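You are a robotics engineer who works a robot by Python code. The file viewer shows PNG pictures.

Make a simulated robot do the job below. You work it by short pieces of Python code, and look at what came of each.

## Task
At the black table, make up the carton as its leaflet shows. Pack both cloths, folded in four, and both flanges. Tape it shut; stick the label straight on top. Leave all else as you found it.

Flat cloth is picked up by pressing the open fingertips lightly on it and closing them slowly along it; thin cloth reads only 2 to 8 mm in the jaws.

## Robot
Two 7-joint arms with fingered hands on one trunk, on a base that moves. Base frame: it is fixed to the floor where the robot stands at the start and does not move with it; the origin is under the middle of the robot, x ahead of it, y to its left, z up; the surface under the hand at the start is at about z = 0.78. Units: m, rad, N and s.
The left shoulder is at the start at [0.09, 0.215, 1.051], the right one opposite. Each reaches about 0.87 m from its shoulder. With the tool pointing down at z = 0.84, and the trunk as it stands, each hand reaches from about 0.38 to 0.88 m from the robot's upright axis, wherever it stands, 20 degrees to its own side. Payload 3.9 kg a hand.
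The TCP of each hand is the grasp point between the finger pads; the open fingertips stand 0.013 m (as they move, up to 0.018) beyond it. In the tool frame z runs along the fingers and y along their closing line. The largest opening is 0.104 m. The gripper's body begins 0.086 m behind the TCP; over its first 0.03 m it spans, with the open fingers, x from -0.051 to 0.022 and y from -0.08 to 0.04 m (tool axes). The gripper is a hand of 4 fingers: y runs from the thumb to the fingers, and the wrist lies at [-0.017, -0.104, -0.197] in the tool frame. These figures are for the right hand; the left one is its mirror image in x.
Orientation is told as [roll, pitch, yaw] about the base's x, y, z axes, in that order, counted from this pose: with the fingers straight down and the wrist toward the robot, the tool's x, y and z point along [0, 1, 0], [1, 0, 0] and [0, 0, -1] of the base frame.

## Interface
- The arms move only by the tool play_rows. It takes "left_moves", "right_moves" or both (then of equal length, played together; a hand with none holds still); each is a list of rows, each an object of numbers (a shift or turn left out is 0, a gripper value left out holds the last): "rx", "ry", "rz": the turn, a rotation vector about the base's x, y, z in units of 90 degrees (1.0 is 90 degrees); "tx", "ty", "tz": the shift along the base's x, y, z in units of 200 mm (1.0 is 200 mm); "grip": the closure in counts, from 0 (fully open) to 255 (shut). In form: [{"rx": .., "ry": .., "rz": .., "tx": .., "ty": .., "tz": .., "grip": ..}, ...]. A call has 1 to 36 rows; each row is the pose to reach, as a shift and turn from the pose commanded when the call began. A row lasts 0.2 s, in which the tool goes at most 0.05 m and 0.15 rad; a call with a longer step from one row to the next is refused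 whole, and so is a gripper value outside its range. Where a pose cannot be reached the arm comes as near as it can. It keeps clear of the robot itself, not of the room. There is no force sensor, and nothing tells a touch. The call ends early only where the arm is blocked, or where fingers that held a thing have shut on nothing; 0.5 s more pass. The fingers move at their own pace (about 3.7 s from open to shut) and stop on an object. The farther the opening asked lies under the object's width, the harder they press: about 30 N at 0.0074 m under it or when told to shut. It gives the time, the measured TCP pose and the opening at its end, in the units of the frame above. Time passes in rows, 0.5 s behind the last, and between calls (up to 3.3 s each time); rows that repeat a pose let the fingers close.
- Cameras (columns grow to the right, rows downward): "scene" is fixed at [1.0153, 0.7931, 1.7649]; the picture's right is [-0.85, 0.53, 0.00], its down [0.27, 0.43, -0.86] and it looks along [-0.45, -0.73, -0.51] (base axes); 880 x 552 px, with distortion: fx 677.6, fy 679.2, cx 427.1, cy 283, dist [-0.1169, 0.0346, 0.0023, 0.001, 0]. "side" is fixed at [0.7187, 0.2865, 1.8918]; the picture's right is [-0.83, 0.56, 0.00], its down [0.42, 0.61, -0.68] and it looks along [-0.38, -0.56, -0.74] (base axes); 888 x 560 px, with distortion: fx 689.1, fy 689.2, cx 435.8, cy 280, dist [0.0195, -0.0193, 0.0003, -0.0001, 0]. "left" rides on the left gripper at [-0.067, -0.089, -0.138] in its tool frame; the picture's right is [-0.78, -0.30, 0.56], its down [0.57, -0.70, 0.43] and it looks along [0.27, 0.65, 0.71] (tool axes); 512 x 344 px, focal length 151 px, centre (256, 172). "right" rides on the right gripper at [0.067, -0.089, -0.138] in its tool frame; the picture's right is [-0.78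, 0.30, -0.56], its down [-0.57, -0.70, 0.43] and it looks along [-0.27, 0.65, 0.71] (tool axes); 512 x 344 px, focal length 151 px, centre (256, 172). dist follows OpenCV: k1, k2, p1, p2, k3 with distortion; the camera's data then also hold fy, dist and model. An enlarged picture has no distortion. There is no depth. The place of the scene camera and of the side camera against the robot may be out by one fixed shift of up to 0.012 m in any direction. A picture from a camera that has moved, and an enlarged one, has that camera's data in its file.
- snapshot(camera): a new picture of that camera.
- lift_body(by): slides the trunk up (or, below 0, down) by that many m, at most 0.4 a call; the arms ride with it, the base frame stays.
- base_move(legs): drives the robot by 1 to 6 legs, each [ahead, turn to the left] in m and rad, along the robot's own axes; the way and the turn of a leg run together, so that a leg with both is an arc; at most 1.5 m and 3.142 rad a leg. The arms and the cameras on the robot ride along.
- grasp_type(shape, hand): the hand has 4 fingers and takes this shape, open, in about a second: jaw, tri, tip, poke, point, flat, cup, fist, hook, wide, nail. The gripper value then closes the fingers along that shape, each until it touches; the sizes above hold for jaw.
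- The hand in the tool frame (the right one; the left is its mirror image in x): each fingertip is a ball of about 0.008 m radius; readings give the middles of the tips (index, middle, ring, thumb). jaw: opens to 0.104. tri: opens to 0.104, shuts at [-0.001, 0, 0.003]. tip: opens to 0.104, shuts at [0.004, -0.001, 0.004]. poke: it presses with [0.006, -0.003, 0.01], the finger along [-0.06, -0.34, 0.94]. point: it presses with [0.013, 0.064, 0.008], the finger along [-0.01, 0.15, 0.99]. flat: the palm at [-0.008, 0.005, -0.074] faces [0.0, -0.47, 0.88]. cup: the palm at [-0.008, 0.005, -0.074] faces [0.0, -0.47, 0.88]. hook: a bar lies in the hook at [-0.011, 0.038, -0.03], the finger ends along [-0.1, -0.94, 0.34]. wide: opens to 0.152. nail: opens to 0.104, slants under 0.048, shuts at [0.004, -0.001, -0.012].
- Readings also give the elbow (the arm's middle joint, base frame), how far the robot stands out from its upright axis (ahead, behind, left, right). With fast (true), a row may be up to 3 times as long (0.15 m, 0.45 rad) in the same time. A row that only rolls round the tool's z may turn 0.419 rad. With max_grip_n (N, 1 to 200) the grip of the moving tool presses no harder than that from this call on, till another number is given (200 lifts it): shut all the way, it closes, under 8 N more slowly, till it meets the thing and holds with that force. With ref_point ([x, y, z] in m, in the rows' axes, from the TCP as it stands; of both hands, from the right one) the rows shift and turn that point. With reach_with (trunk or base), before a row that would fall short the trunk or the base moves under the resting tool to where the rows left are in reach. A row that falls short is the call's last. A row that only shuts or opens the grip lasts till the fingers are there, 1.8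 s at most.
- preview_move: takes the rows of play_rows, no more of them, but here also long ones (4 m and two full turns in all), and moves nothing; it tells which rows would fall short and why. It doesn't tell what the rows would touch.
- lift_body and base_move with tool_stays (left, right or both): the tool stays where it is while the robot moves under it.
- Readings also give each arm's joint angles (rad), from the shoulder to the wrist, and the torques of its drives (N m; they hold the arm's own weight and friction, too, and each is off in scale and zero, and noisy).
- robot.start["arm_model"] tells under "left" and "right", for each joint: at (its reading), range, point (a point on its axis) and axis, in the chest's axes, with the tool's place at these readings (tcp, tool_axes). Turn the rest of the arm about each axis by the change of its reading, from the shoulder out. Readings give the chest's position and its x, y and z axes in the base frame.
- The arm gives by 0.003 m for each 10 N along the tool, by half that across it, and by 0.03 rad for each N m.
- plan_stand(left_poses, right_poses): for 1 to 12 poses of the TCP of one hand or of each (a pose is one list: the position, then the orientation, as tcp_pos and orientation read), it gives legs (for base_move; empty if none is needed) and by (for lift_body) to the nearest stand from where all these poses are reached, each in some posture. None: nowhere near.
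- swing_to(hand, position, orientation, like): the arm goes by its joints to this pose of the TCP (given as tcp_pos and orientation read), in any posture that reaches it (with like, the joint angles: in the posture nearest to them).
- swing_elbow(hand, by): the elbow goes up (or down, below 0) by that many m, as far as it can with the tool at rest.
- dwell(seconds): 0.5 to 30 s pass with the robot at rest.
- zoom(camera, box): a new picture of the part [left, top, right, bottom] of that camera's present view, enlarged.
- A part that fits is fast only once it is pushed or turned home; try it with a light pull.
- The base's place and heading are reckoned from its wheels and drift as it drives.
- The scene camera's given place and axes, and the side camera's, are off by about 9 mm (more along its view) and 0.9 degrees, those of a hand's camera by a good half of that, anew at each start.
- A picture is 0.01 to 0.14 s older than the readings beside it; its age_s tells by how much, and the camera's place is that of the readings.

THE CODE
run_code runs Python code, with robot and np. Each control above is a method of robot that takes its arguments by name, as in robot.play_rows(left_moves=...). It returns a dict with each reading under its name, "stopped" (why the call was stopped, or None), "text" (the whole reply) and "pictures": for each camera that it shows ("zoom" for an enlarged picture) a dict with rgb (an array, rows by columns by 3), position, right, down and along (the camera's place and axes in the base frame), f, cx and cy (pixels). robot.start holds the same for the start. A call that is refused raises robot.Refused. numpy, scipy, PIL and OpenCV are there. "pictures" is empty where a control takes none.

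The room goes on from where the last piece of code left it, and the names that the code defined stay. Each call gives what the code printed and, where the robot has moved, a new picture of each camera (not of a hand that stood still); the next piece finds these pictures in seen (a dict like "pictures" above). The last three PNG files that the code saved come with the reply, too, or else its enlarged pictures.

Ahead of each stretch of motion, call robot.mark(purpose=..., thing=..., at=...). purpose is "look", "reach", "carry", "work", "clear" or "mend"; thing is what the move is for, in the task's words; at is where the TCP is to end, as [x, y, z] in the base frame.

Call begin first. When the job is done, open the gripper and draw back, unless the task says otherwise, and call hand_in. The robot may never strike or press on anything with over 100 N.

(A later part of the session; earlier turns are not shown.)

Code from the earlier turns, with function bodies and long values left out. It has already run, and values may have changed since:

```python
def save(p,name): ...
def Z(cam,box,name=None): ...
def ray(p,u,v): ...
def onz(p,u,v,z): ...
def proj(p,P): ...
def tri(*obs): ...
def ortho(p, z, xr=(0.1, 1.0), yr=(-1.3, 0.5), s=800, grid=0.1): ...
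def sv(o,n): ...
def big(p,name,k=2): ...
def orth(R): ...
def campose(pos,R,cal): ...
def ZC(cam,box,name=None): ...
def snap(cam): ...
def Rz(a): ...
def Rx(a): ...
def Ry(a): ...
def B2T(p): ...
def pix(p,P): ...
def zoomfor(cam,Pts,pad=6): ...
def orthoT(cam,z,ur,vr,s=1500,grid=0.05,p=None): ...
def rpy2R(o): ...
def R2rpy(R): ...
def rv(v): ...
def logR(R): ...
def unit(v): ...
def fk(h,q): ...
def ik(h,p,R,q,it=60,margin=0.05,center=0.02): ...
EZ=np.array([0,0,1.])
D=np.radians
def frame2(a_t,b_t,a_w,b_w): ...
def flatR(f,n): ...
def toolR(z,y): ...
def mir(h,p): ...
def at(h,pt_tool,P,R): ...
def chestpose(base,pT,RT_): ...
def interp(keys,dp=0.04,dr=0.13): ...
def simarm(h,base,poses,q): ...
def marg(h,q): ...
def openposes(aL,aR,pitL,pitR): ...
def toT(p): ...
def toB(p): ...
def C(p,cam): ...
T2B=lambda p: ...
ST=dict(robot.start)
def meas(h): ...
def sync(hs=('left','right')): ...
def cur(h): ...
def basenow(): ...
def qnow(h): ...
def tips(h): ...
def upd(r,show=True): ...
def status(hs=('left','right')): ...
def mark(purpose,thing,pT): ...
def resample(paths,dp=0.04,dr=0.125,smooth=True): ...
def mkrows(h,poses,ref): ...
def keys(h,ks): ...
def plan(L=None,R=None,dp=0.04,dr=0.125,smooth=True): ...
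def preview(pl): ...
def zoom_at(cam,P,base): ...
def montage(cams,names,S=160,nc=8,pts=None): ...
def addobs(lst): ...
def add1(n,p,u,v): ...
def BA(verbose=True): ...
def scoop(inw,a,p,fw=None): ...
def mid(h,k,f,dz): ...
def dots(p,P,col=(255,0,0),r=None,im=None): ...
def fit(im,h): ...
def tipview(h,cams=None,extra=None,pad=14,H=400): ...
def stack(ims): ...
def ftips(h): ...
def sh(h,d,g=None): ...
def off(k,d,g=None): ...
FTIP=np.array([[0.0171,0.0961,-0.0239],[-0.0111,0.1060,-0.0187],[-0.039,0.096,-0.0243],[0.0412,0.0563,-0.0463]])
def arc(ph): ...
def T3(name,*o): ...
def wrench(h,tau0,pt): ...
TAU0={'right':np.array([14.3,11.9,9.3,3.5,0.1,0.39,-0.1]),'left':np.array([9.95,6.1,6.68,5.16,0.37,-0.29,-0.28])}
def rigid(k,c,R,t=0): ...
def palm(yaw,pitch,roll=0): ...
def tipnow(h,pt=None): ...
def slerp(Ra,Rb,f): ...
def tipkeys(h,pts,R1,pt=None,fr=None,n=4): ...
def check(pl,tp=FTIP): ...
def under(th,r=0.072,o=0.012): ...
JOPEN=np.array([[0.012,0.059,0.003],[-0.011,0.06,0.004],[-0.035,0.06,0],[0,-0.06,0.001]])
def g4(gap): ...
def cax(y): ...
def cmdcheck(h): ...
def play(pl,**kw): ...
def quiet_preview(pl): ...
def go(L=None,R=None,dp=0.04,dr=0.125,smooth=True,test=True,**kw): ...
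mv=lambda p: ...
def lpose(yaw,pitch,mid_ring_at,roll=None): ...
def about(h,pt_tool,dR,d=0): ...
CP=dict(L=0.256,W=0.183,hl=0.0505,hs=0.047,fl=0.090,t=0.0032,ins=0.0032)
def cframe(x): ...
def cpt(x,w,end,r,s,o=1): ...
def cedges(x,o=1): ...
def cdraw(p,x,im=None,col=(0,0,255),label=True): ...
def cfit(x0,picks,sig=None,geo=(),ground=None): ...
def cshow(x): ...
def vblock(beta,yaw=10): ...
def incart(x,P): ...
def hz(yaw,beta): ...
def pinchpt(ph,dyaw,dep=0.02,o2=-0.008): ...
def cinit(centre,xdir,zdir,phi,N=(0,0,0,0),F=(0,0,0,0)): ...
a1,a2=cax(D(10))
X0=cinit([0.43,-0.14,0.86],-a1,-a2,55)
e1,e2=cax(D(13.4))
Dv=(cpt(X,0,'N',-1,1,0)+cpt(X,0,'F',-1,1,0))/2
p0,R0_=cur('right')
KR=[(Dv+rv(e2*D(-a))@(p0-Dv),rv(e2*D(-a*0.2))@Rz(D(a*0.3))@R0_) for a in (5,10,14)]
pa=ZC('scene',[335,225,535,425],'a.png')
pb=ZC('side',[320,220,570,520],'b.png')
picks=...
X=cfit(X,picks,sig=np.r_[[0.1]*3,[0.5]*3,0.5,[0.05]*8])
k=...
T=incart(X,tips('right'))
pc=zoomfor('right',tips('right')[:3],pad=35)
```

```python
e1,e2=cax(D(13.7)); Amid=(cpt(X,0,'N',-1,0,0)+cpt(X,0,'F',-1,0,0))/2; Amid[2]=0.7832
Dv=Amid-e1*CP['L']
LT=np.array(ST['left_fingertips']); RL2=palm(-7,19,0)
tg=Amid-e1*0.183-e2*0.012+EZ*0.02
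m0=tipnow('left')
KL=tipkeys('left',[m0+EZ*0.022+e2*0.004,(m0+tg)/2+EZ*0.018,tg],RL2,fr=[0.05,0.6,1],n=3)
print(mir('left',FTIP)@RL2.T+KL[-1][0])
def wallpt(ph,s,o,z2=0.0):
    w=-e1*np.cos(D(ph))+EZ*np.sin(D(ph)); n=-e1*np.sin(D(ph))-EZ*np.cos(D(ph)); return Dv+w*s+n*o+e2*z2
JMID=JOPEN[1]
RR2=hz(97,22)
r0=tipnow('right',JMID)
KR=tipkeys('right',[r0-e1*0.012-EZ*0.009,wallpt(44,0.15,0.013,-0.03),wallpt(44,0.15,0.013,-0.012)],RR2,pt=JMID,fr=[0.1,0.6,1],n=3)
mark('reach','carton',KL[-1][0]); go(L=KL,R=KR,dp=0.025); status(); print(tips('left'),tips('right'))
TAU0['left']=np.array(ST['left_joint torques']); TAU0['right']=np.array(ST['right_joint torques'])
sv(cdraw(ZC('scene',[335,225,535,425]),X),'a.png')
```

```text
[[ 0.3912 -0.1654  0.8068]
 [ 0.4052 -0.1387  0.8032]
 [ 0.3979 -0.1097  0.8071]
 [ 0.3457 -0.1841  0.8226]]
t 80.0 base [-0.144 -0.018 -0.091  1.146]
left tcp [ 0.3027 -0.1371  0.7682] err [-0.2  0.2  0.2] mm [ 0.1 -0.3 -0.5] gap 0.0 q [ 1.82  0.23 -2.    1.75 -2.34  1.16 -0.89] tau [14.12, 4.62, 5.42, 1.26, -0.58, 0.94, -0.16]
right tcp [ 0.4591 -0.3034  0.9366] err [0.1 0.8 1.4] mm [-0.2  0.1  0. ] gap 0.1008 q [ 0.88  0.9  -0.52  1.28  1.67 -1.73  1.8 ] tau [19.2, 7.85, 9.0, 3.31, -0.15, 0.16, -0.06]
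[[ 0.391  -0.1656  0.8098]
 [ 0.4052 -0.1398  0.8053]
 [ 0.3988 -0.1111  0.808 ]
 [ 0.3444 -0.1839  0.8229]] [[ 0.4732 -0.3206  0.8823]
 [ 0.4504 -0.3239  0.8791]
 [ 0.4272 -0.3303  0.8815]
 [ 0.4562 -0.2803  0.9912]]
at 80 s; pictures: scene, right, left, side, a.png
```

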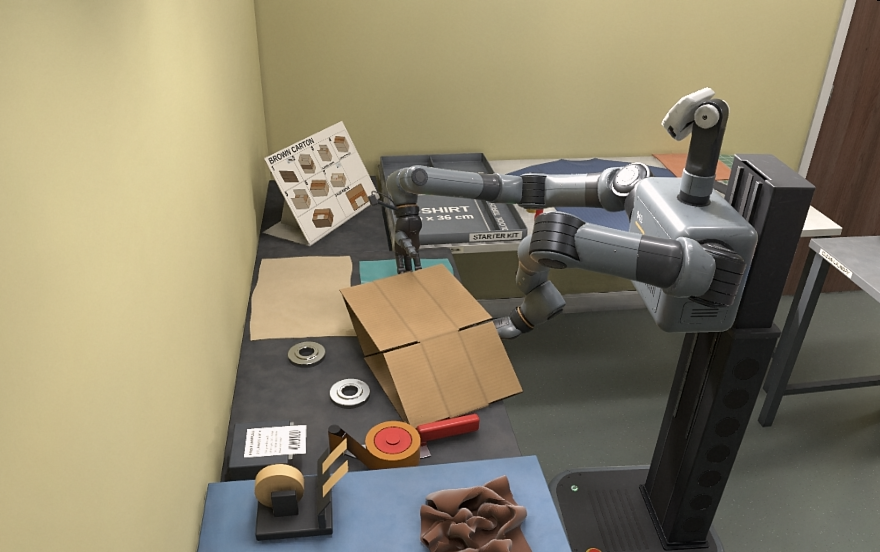

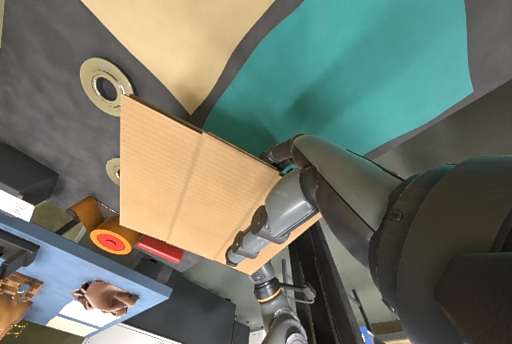

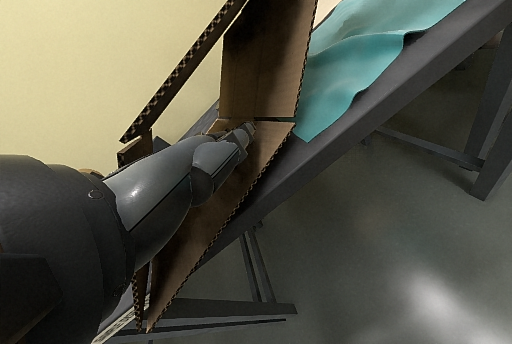

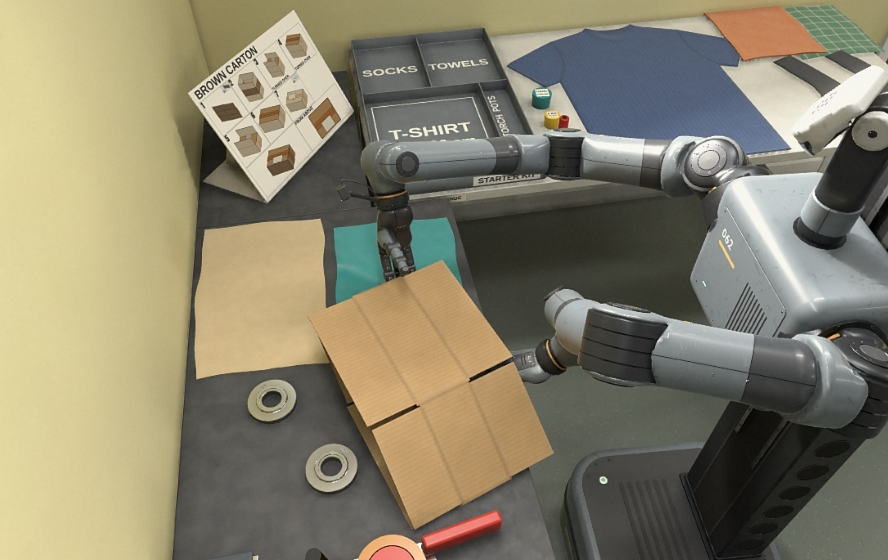

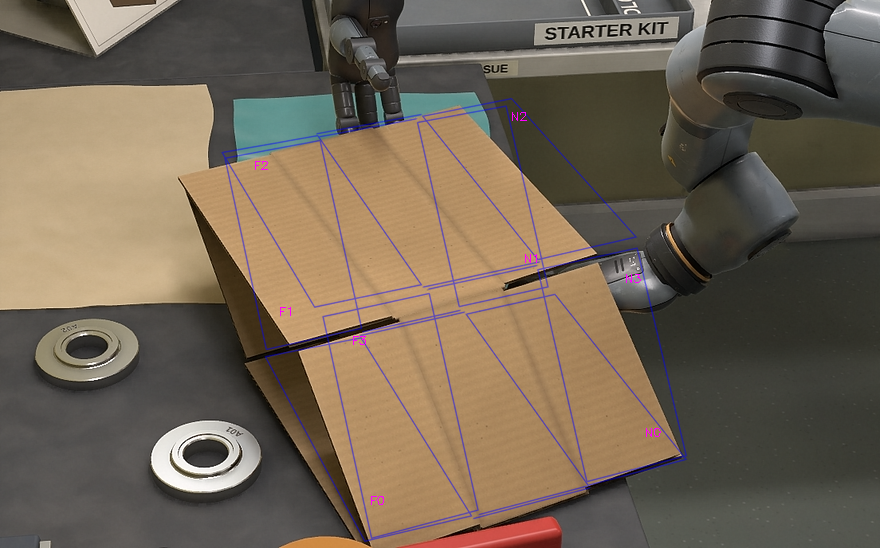

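```python
pa=ZC('scene',[330,240,540,450],'a.png'); pb=ZC('side',[300,240,570,560],'b.png')
```

```text
at 80 s; pictures: a.png, b.png
```

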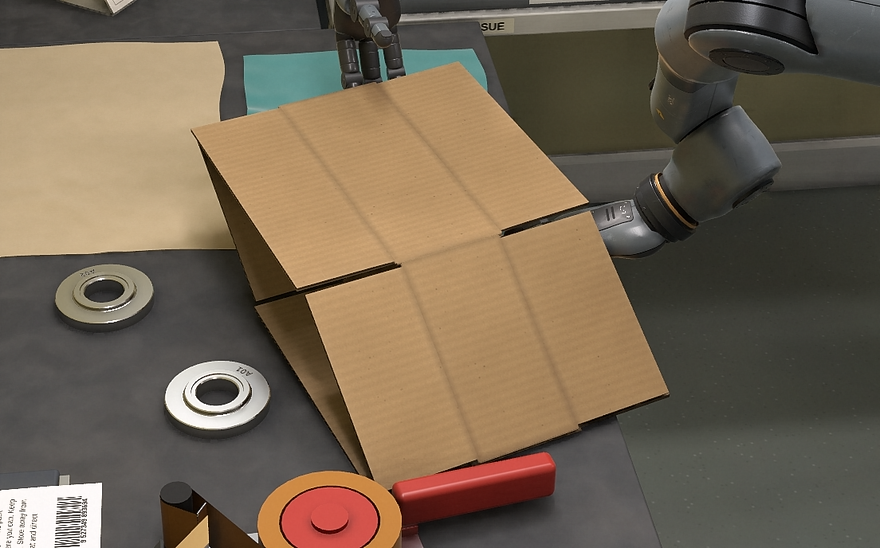

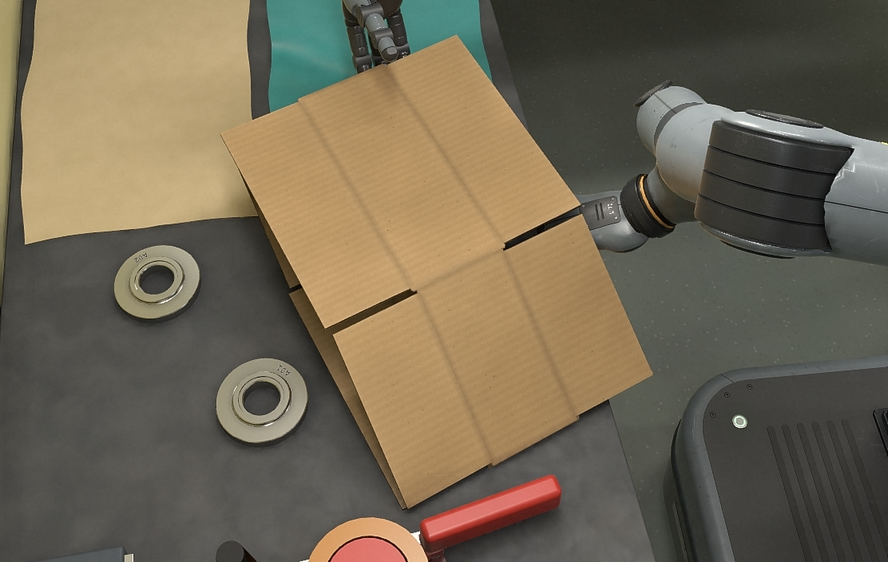

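```python
picks=[(pa,191,130,(2,'F',1,0)),(pa,458,61,(2,'N',1,0)),(pa,296,288,(2,'F',1,1)),(pa,588,201,(2,'N',1,1)),(pa,305,294,(3,'F',1,0)),(pa,589,210,(3,'N',1,0)),(pa,668,393,(3,'N',1,1)),(pa,254,306,(0,'F',1,1,0)),(pa,279,107,(2,'F',-1,0)),
(pb,220,134,(2,'F',1,0)),(pb,456,35,(2,'N',1,0)),(pb,324,328,(2,'F',1,1)),(pb,580,205,(2,'N',1,1)),(pb,332,335,(3,'F',1,0)),(pb,581,214,(3,'N',1,0)),(pb,652,373,(3,'N',1,1)),(pb,289,294,(0,'F',1,1,0)),(pb,298,99,(2,'F',-1,0)),(pb,408,506,(3,'F',1,1))]
X[7:]=0
X=cfit(X,picks,sig=np.r_[[0.1]*3,[0.5]*3,0.5,[0.05]*8])
for k in [(0,'N',0,0),(0,'N',0,1),(0,'F',0,0),(0,'F',0,1),(0,'N',1,1),(0,'N',1,0),(0,'F',1,0),(1,'N',-1,1),(1,'F',-1,1)]: print(k,cpt(X,*k))
print(incart(X,tips('left'))); T=incart(X,tips('right')); print(T); print('gap to wall',(T[:3,0]-CP['L'])*np.sin(X[6])-T[:3,1]*np.cos(X[6])-0.0032-0.007)
```

```text
res [0.3 1.2 0.1 0.3 0.7 0.5 0.4 1.  1.8 0.5 0.7 0.6 2.8 0.6 2.1 1.  0.4 0.9 3.4]
centre [ 0.4396 -0.1335  0.8427] x [ 0.3131 -0.9478  0.0602] z [-0.9497 -0.3126  0.0179] phi 33.5 N [ 0.  -0.  -0.6 -0.5] F [ 3.4  0.  -0.3 -1.6]
(0, 'N', 0, 0) [0.3286 0.037  0.7786]
(0, 'N', 0, 1) [ 0.4068 -0.2     0.7937]
(0, 'F', 0, 0) [0.4256 0.0689 0.7768]
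(0, 'F', 0, 1) [ 0.5039 -0.168   0.7918]
(0, 'N', 1, 1) [ 0.3218 -0.2279  0.7953]
(0, 'N', 1, 0) [0.2436 0.009  0.7802]
(0, 'F', 1, 0) [0.5105 0.0972 0.7805]
(1, 'N', -1, 1) [ 0.4587 -0.3402  0.903 ]
(1, 'F', -1, 1) [ 0.549  -0.3105  0.9013]
[[0.2169 0.0151 0.0556]
 [0.1967 0.0121 0.034 ]
 [0.1677 0.0167 0.0312]
 [0.2205 0.0271 0.1058]]
[[0.394  0.0775 0.0273]
 [0.3897 0.0742 0.0499]
 [0.3887 0.0762 0.074 ]
 [0.357  0.1888 0.0328]]
gap to wall [ 0.0009  0.0012 -0.001 ]
at 80 s; pictures: none, as the robot has not moved
```

```python
e1,e2=cax(D(18.2)); Amid=(cpt(X,0,'N',-1,0,0)+cpt(X,0,'F',-1,0,0))/2; Amid[2]=0.7832; Dv=Amid-e1*CP['L']
Lp=sh('left',-EZ*0.021)
mark('work','carton',Lp[0]); go(L=[Lp],dp=0.01)
piv=tips('left')[1].copy(); print(tips('left'),wrench('left',TAU0['left'],piv))
r0=tipnow('right',JMID); Rr0=cur('right')[1]
KR=[];KL=[]
for f in (0.2,0.4,0.6,0.8,1):
    P=Dv+rv(e2*D(-12*f))@(r0-Dv); Ry_=Rz(D(-16*f)); t=np.array([-0.012,-0.012,0])*f
    KR.append(at('right',JMID,piv+Ry_@(P-piv)+t,Rz(D(-7*f))@Rr0)); KL.append(off(Lp,t))
go(L=KL,R=KR,dp=0.012); status(); print(tips('right'))
pa=ZC('scene',[330,225,540,435],'a.png'); pb=ZC('side',[300,220,570,540],'b.png')
```

```text
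[[ 0.3911 -0.1654  0.7913]
 [ 0.4065 -0.1396  0.7899]
 [ 0.3989 -0.111   0.7896]
 [ 0.3444 -0.1838  0.8038]] [-0.9657  0.5377 -1.8861]
t 82.9 base [-0.145 -0.018 -0.091  1.147]
left tcp [ 0.2919 -0.1484  0.7491] err [1.  0.9 2.1] mm [-0.  -1.4 -0.1] gap 0.0 q [ 1.78  0.15 -2.    1.7  -2.37  1.2  -0.86] tau [12.53, 2.37, 5.18, 2.09, -0.22, -0.09, -0.28]
right tcp [ 0.3956 -0.2998  0.9614] err [-0.3  0.1  1.7] mm [-0.4 -0.4  0.3] gap 0.1011 q [ 0.63  1.13 -0.37  1.72  1.78 -1.62  2.06] tau [15.55, 8.3, 10.18, 3.18, 0.17, 0.26, 0.05]
[[ 0.4079 -0.3207  0.9063]
 [ 0.3851 -0.3193  0.9039]
 [ 0.3609 -0.3212  0.9065]
 [ 0.395  -0.2763  1.016 ]]
at 83 s; pictures: scene, right, left, side, a.png, b.png
```

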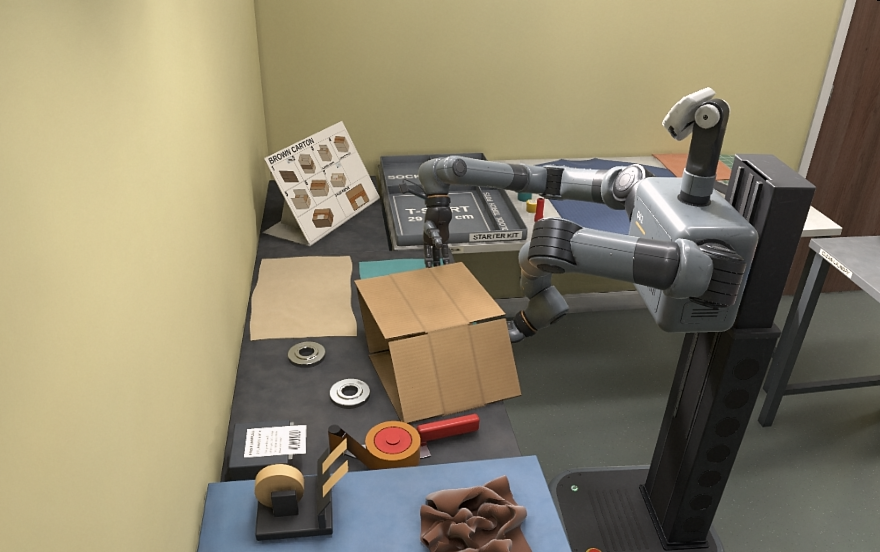

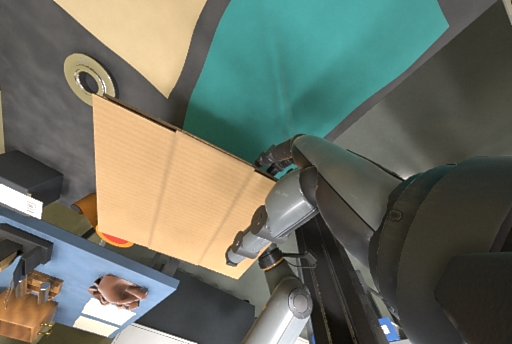

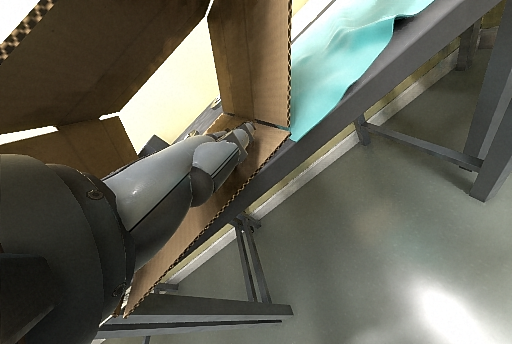

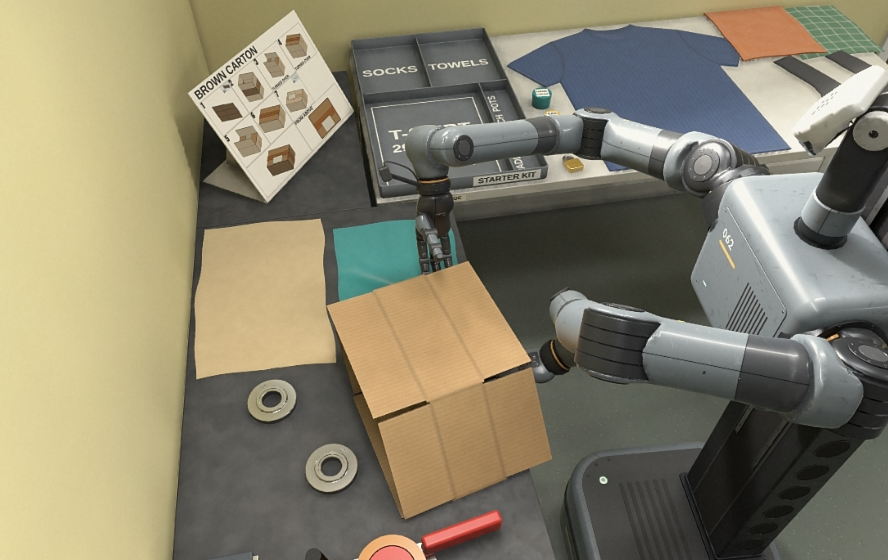

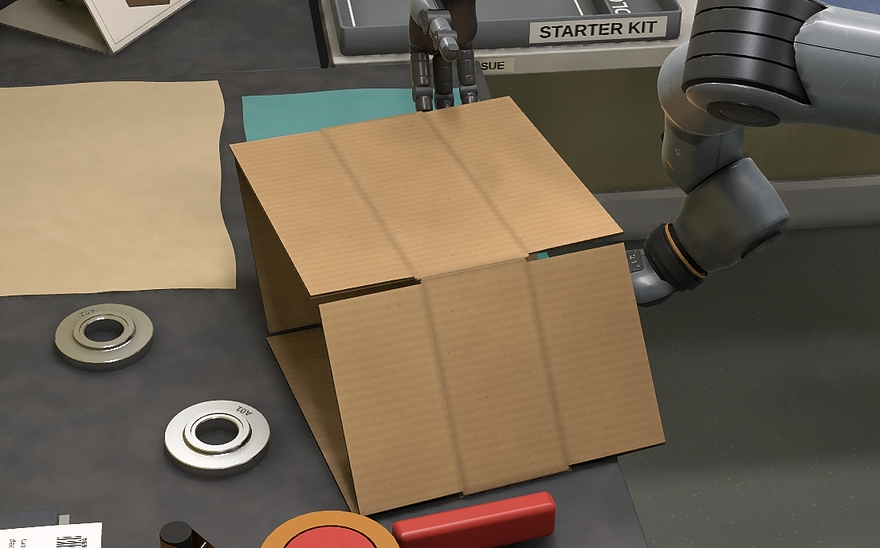

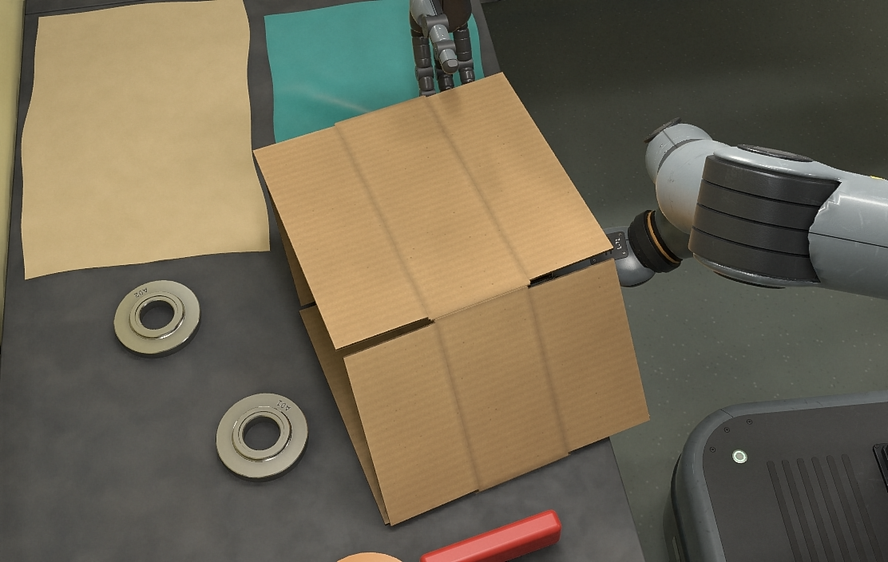

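```python
picks=[(pa,229,145,(2,'F',1,0)),(pa,510,96,(2,'N',1,0)),(pa,310,295,(2,'F',1,1)),(pa,623,231,(2,'N',1,1)),(pa,319,304,(3,'F',1,0)),(pa,622,243,(3,'N',1,0)),(pa,665,442,(3,'N',1,1)),(pa,266,338,(0,'F',1,1,0)),(pa,320,129,(2,'F',-1,0)),
(pb,253,150,(2,'F',1,0)),(pb,502,72,(2,'N',1,0)),(pb,335,348,(2,'F',1,1)),(pb,612,247,(2,'N',1,1)),(pb,343,357,(3,'F',1,0)),(pb,613,259,(3,'N',1,0)),(pb,649,418,(3,'N',1,1)),(pb,300,311,(0,'F',1,1,0)),(pb,335,124,(2,'F',-1,0)),(pb,391,524,(3,'F',1,1))]
X[7:]=0
X=cfit(X,picks,sig=np.r_[[0.1]*3,[0.5]*3,0.5,[0.05]*8])
def rep():
    for k in [(0,'N',0,0),(0,'N',0,1),(0,'F',0,0),(0,'F',0,1),(0,'F',1,0),(1,'N',-1,1),(1,'F',-1,1)]: print(k,cpt(X,*k))
    print(incart(X,tips('left'))); T=incart(X,tips('right')); print(T); print('gap to wall',(T[:3,0]-CP['L'])*np.sin(X[6])-T[:3,1]*np.cos(X[6])-0.0032-0.007,'s',(T[:3,0]-CP['L'])*np.cos(X[6])+T[:3,1]*np.sin(X[6]))
rep(); print(wrench('left',TAU0['left'],tips('left')[1]))
```

```text
res [0.6 1.1 0.6 0.6 1.7 1.5 0.9 1.1 0.9 1.  0.4 0.6 1.2 0.6 1.9 0.6 0.6 1.2 1.2]
centre [ 0.4236 -0.1288  0.8527] x [ 0.2128 -0.9771  0.0036] z [-0.9771 -0.2128 -0.0011] phi 53.6 N [ 0.   0.  -1.  -0.6] F [ 2.3 -0.  -1.  -0.7]
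(0, 'N', 0, 0) [0.3359 0.0346 0.7762]
(0, 'N', 0, 1) [ 0.3891 -0.2097  0.7771]
(0, 'F', 0, 0) [0.4357 0.0563 0.7763]
(0, 'F', 0, 1) [ 0.4889 -0.1879  0.7772]
(0, 'F', 1, 0) [0.523  0.0754 0.78  ]
(1, 'N', -1, 1) [ 0.4164 -0.3191  0.924 ]
(1, 'F', -1, 1) [ 0.5092 -0.2989  0.9241]
[[0.2188 0.0122 0.0532]
 [0.1949 0.0078 0.0344]
 [0.1671 0.0107 0.0343]
 [0.2271 0.0245 0.1027]]
[[0.3665 0.1256 0.0561]
 [0.3602 0.1232 0.0781]
 [0.3569 0.1259 0.1022]
 [0.3207 0.2354 0.0592]]
gap to wall [ 0.0033 -0.0004 -0.0046] s [0.1661 0.1604 0.1606]
[-0.6339 -1.6528 -4.1882]
at 83 s; pictures: none, as the robot has not moved
```

```python
e1,e2=cax(D(12.3)); Amid=(cpt(X,0,'N',-1,0,0)+cpt(X,0,'F',-1,0,0))/2; Amid[2]=0.7832; Dv=Amid-e1*CP['L']
def wallpt(ph,s,o,z2=0.0):
    w=-e1*np.cos(D(ph))+EZ*np.sin(D(ph)); n=-e1*np.sin(D(ph))-EZ*np.cos(D(ph)); return Dv+w*s+n*o+e2*z2
print(wallpt(53.6,0.157,0.0105,-0.078),tipnow('right',JMID))
def pushkeys(phs,z2=-0.07):
    return [at('right',JMID,wallpt(ph,0.157-0.012*min(1,(ph-53)/40),0.0105,-0.078+(z2+0.078)*min(1,(ph-53)/40)),hz(90+8*min(1,(ph-53)/30),22+(ph-53)*0.12)) for ph in phs]
KR=pushkeys([60,70,80,90,98],-0.066); Lp=sh('left',-EZ*0.005)
mark('work','carton',KR[-1][0]); go(L=[Lp]*len(KR),R=KR,dp=0.02); status()
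pa=ZC('scene',[330,225,540,435],'a.png'); pb=ZC('side',[300,220,570,540],'b.png')
```

```text
[ 0.3852 -0.3181  0.9033] [ 0.385  -0.3186  0.9026]
t 85.7 base [-0.145 -0.018 -0.091  1.147]
left tcp [ 0.2927 -0.1486  0.7469] err [1.8 0.7 4.9] mm [-0.2 -2.4 -0.1] gap 0.0 q [ 1.77  0.14 -2.01  1.69 -2.39  1.22 -0.84] tau [9.69, 1.86, 4.36, 2.96, 0.5, -0.82, -0.29]
right tcp [ 0.3804 -0.1807  0.985 ] err [-0.3  0.7  1.6] mm [-0.3  0.1  0. ] gap 0.1011 q [ 0.81  1.   -0.52  1.89  1.7  -1.68  2.28] tau [16.33, 5.51, 9.64, 2.31, -0.25, 0.53, -0.01]
at 86 s; pictures: scene, right, side, a.png, b.png
```

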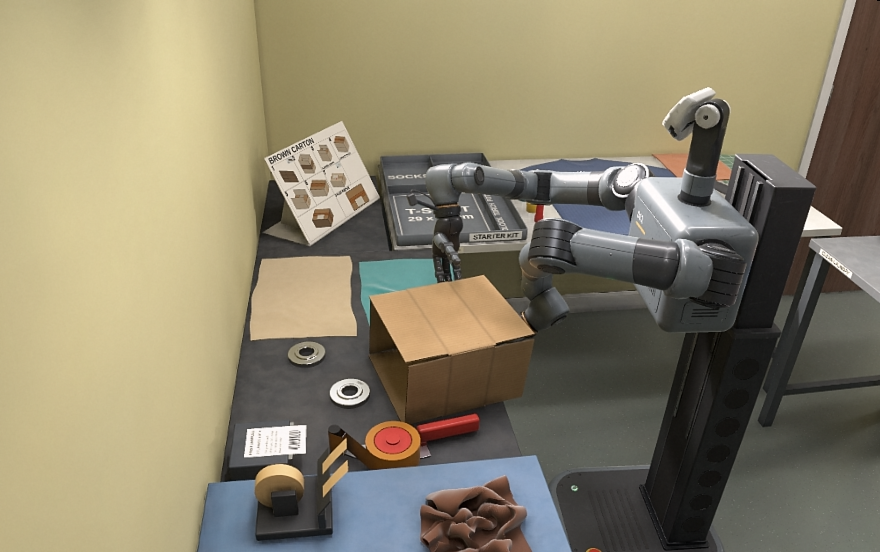

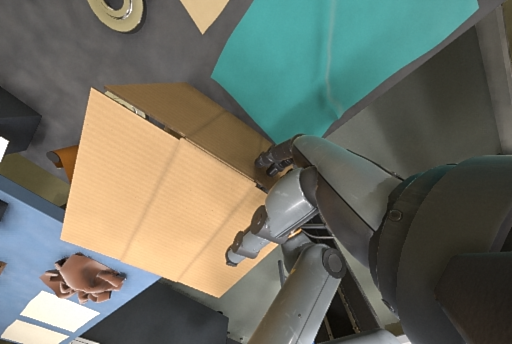

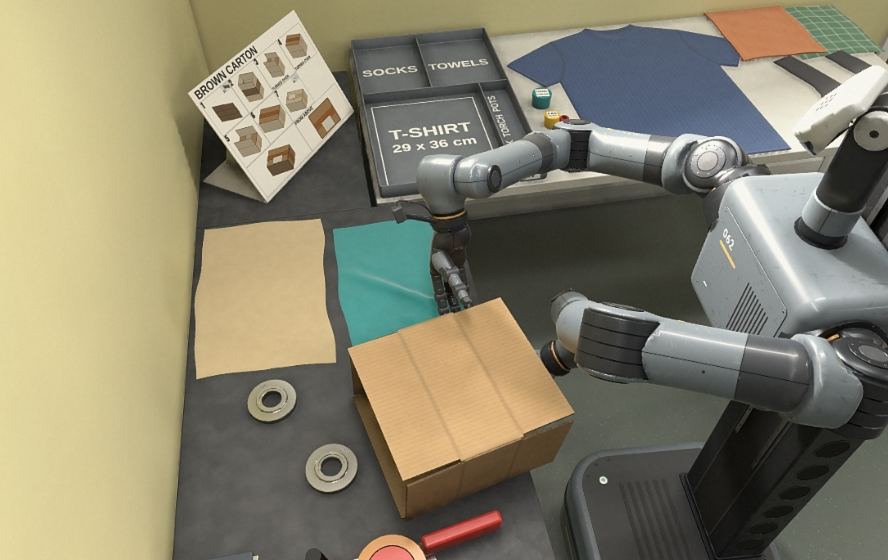

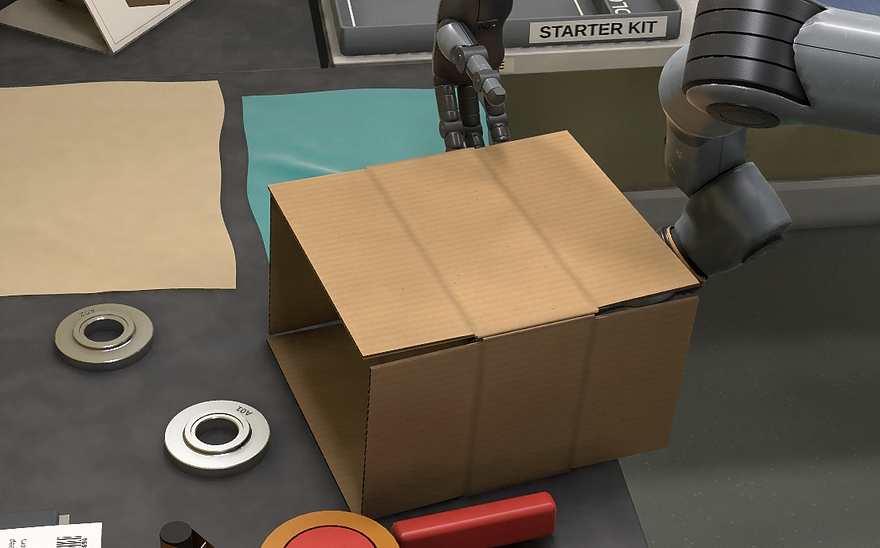

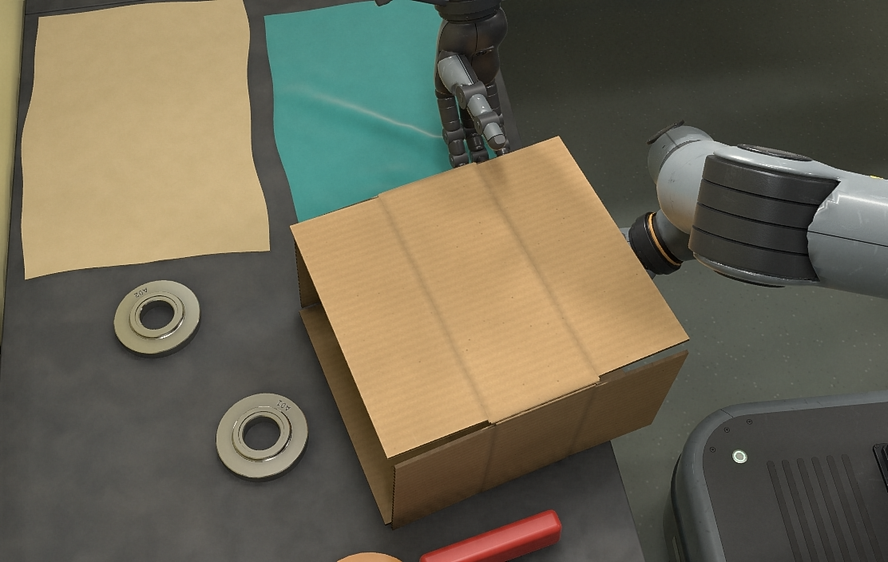

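```python
go(R=pushkeys([106,114,121,128],-0.062),dp=0.02); status(['right'])
pa=ZC('scene',[330,235,560,445],'a.png'); sv(fit(np.asarray(snap('left')['rgb']).astype('uint8'),688),'b.png')
```

```text
t 87.4 base [-0.145 -0.018 -0.091  1.146]
right tcp [ 0.3679 -0.1067  0.9587] err [-1.1  0.8  1.3] mm [ 0.  -0.2  0.3] gap 0.1011 q [ 0.86  0.88 -0.65  1.98  1.56 -1.63  2.45] tau [15.89, 4.0, 9.4, 2.79, -0.37, 0.41, 0.03]
at 87 s; pictures: scene, right, side, a.png, b.png
```

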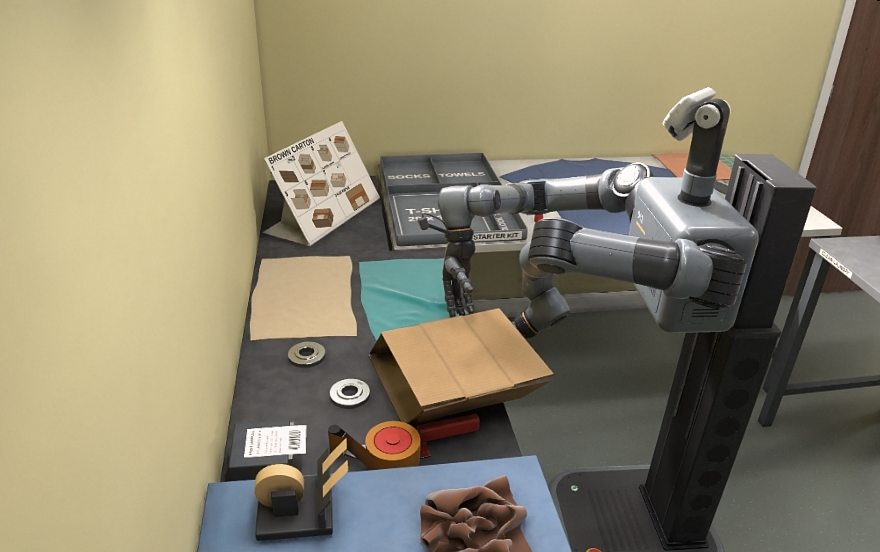

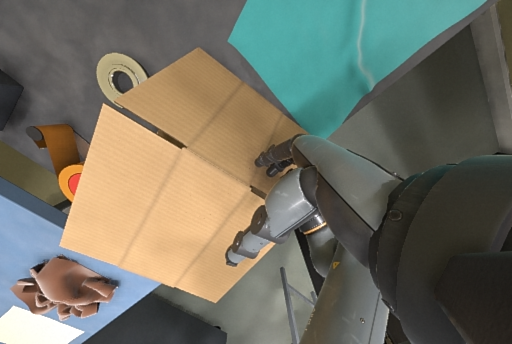

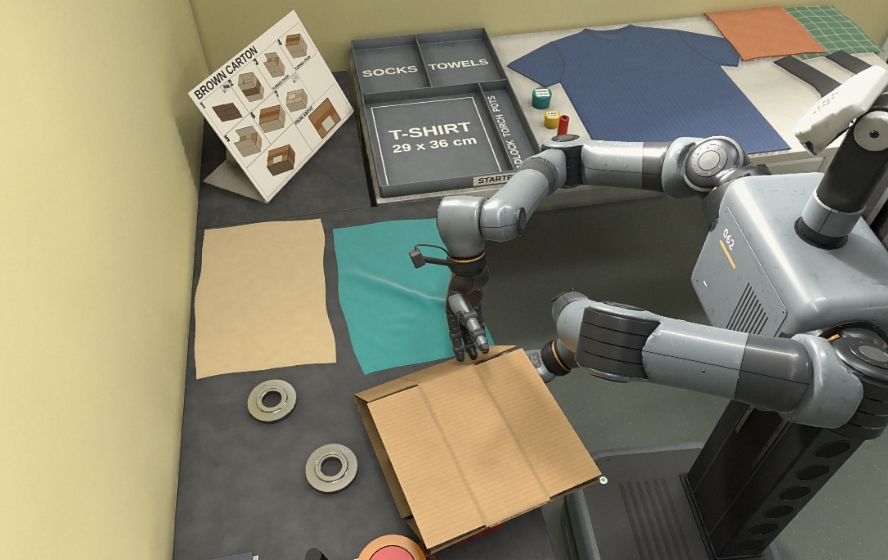

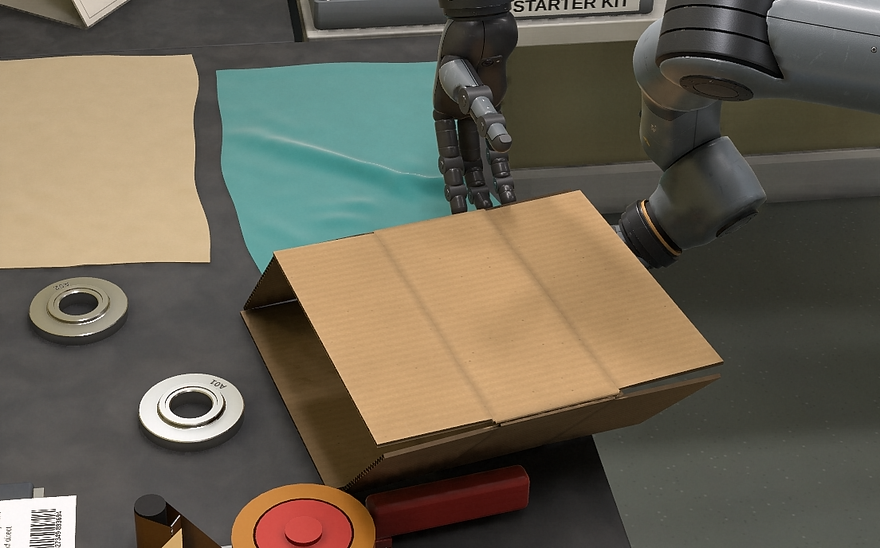

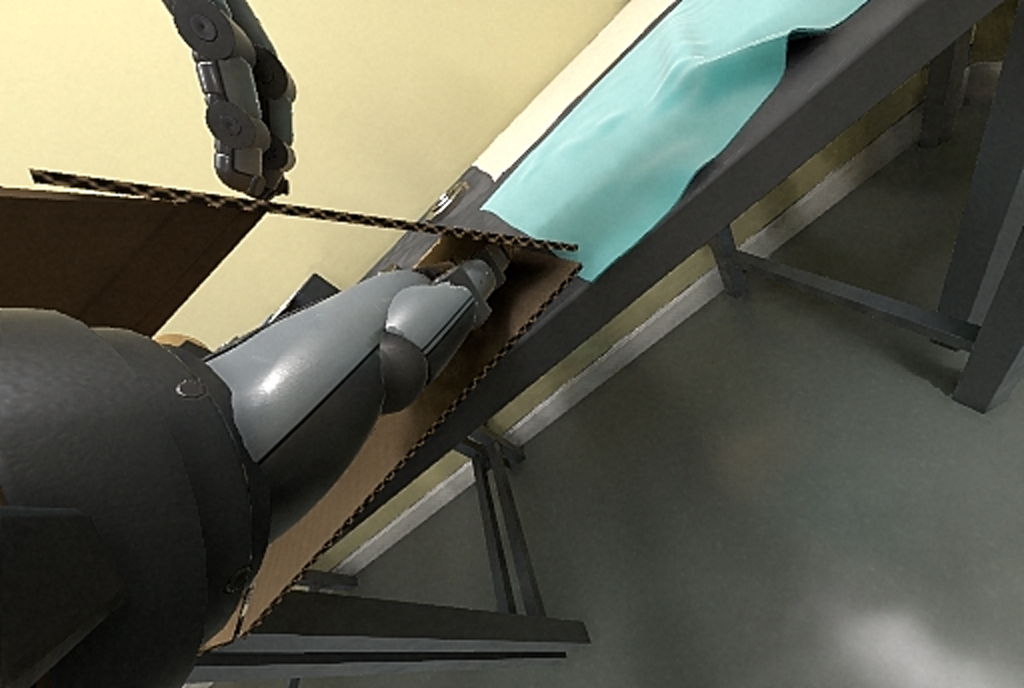

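```python
KR=pushkeys([118,106,94,82],-0.062)
mark('clear','carton',KR[-1][0]); go(R=KR,dp=0.035)
pa=ZC('scene',[330,225,540,435],'a.png'); pb=ZC('side',[300,220,570,540],'b.png')
```

```text
at 89 s; pictures: scene, right, side, a.png, b.png
```

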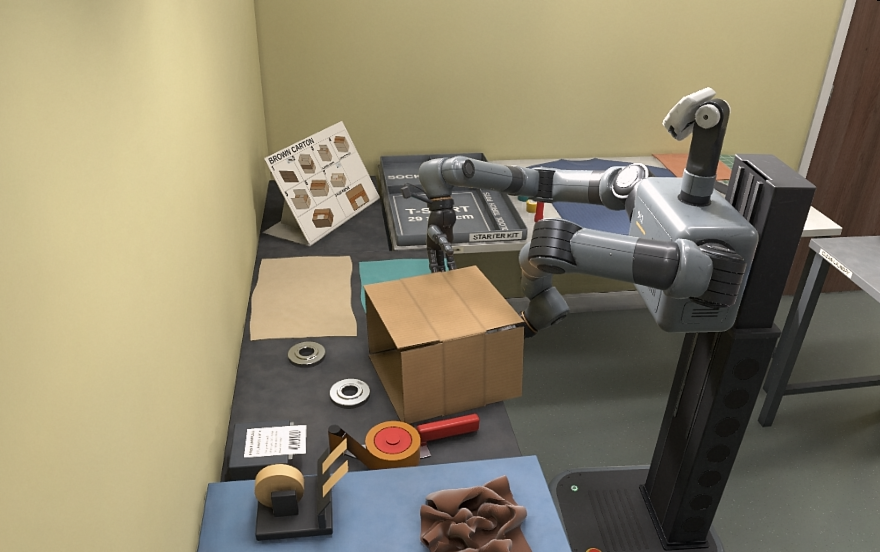

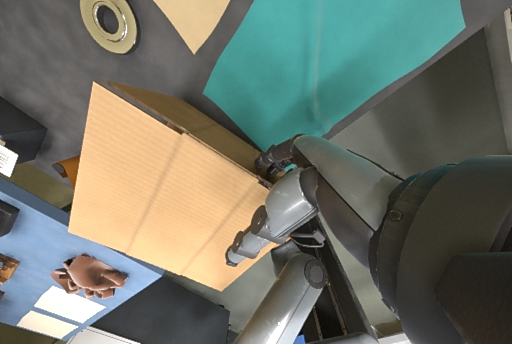

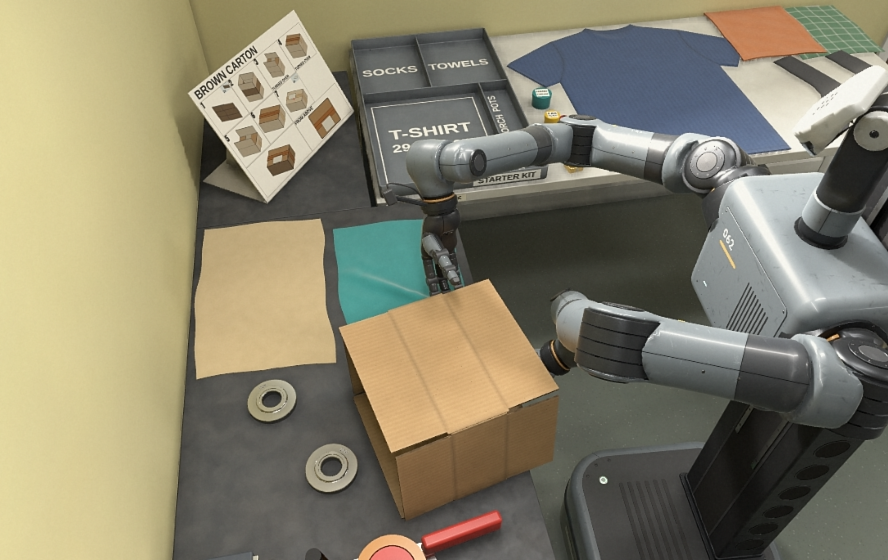

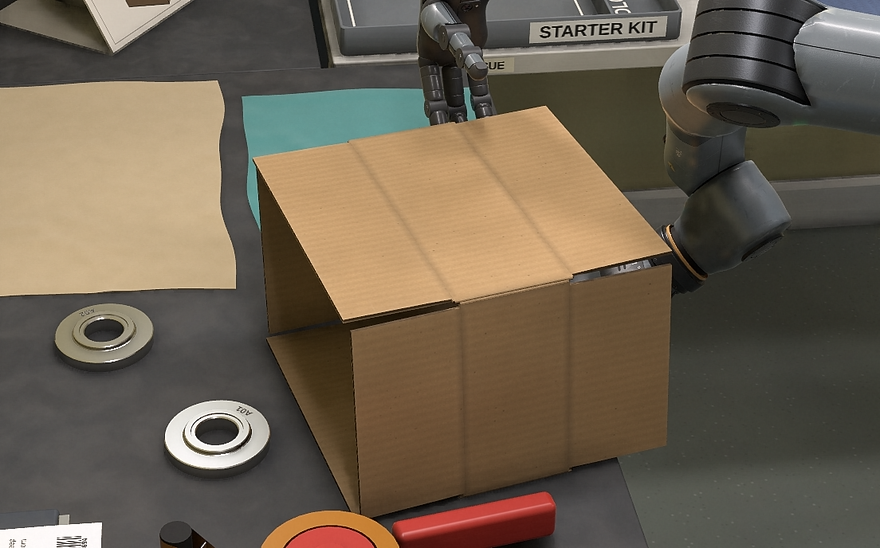

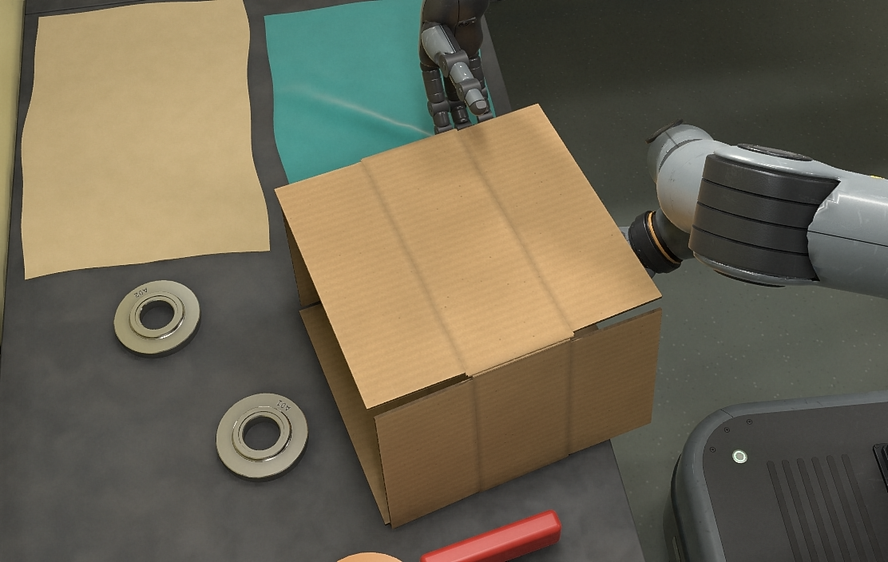

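```python
pl_=snap('left'); X[6]=D(82); cs,Rm=cframe(X); X[:3]=X[:3]+(Amid-EZ*0.003-(X[:3]+Rm@cs[0]))
sv(fit(cdraw(pl_,X),688),'a.png')
big(zoomfor('left',tips('right')[:3],pad=25),'b.png'); big(zoomfor('right',tips('right')[:3],pad=25),'c.png'); status(['right'])
```

```text
Traceback (most recent call last):
  File "code66", line 4, in <module>
    big(zoomfor('left',tips('right')[:3],pad=25),'b.png'); big(zoomfor('right',tips('right')[:3],pad=25),'c.png'); status(['right'])
        ~~~~~~~^^^^^^^^^^^^^^^^^^^^^^^^^^^^^^^^^
  File "code11", line 26, in zoomfor
    return ZC(cam,[int(l),int(t),int(r),int(bt)])
  File "code11", line 6, in ZC
    def ZC(cam,box,name=None): return C(Z(cam,box,name),cam)
                                        ~^^^^^^^^^^^^^^
  File "code2", line 4, in Z
    r=robot.zoom(camera=cam,box=box); p=r['pictures']['zoom']
Refused: -3 is not a number from 0 to 344
at 89 s; pictures: a.png
```

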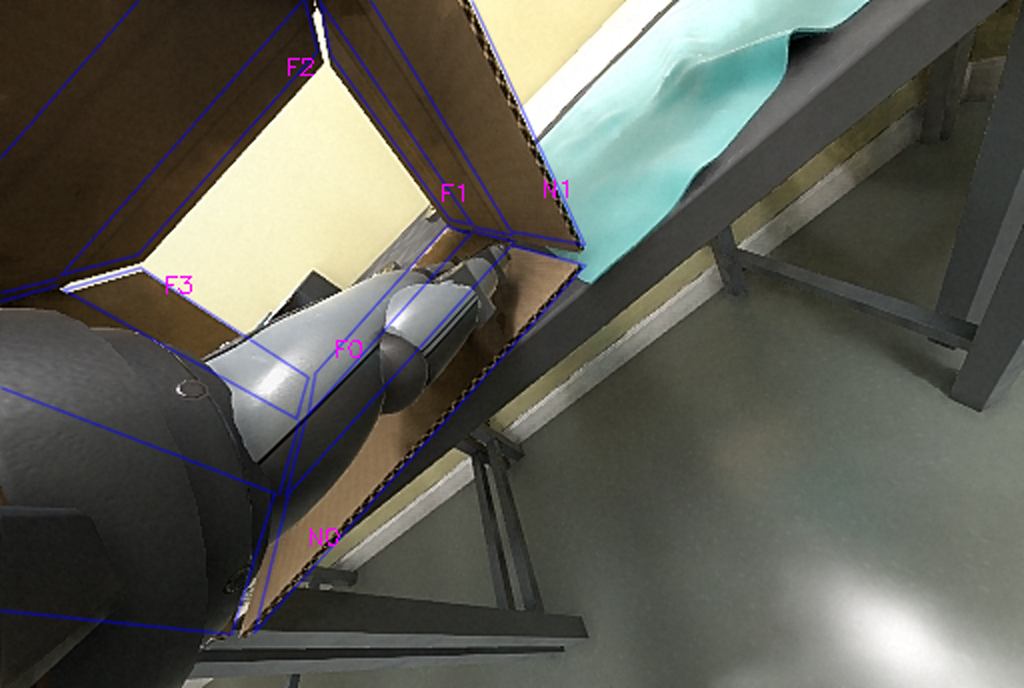

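```python
def zoomfor(cam,Pts,pad=6):
    b=snap(cam); u,v=pix(b,np.atleast_2d(np.asarray(Pts,float))); h,w=np.asarray(b['rgb']).shape[:2]
    l,t,r,bt=np.clip(u.min()-pad,0,w-20),np.clip(v.min()-pad,0,h-14),np.clip(u.max()+pad,20,w),np.clip(v.max()+pad,14,h)
    return ZC(cam,[int(l),int(t),int(max(r,l+10)),int(max(bt,t+10))])
def setphi(x,ph):
    y=x.copy(); cs,Rm=cframe(y); A=y[:3]+Rm@cs[0]; y[6]=D(ph); cs,Rm=cframe(y); y[:3]=A-Rm@cs[0]; return y
go(R=pushkeys([74,64],-0.062),dp=0.035)
pa=ZC('scene',[330,225,540,435]); im=cdraw(pa,setphi(X,82),label=False); im=cdraw(pa,setphi(X,64),im,col=(255,0,0),label=False); sv(im,'a.png')
```

```text
at 90 s; pictures: scene, right, side, a.png
```

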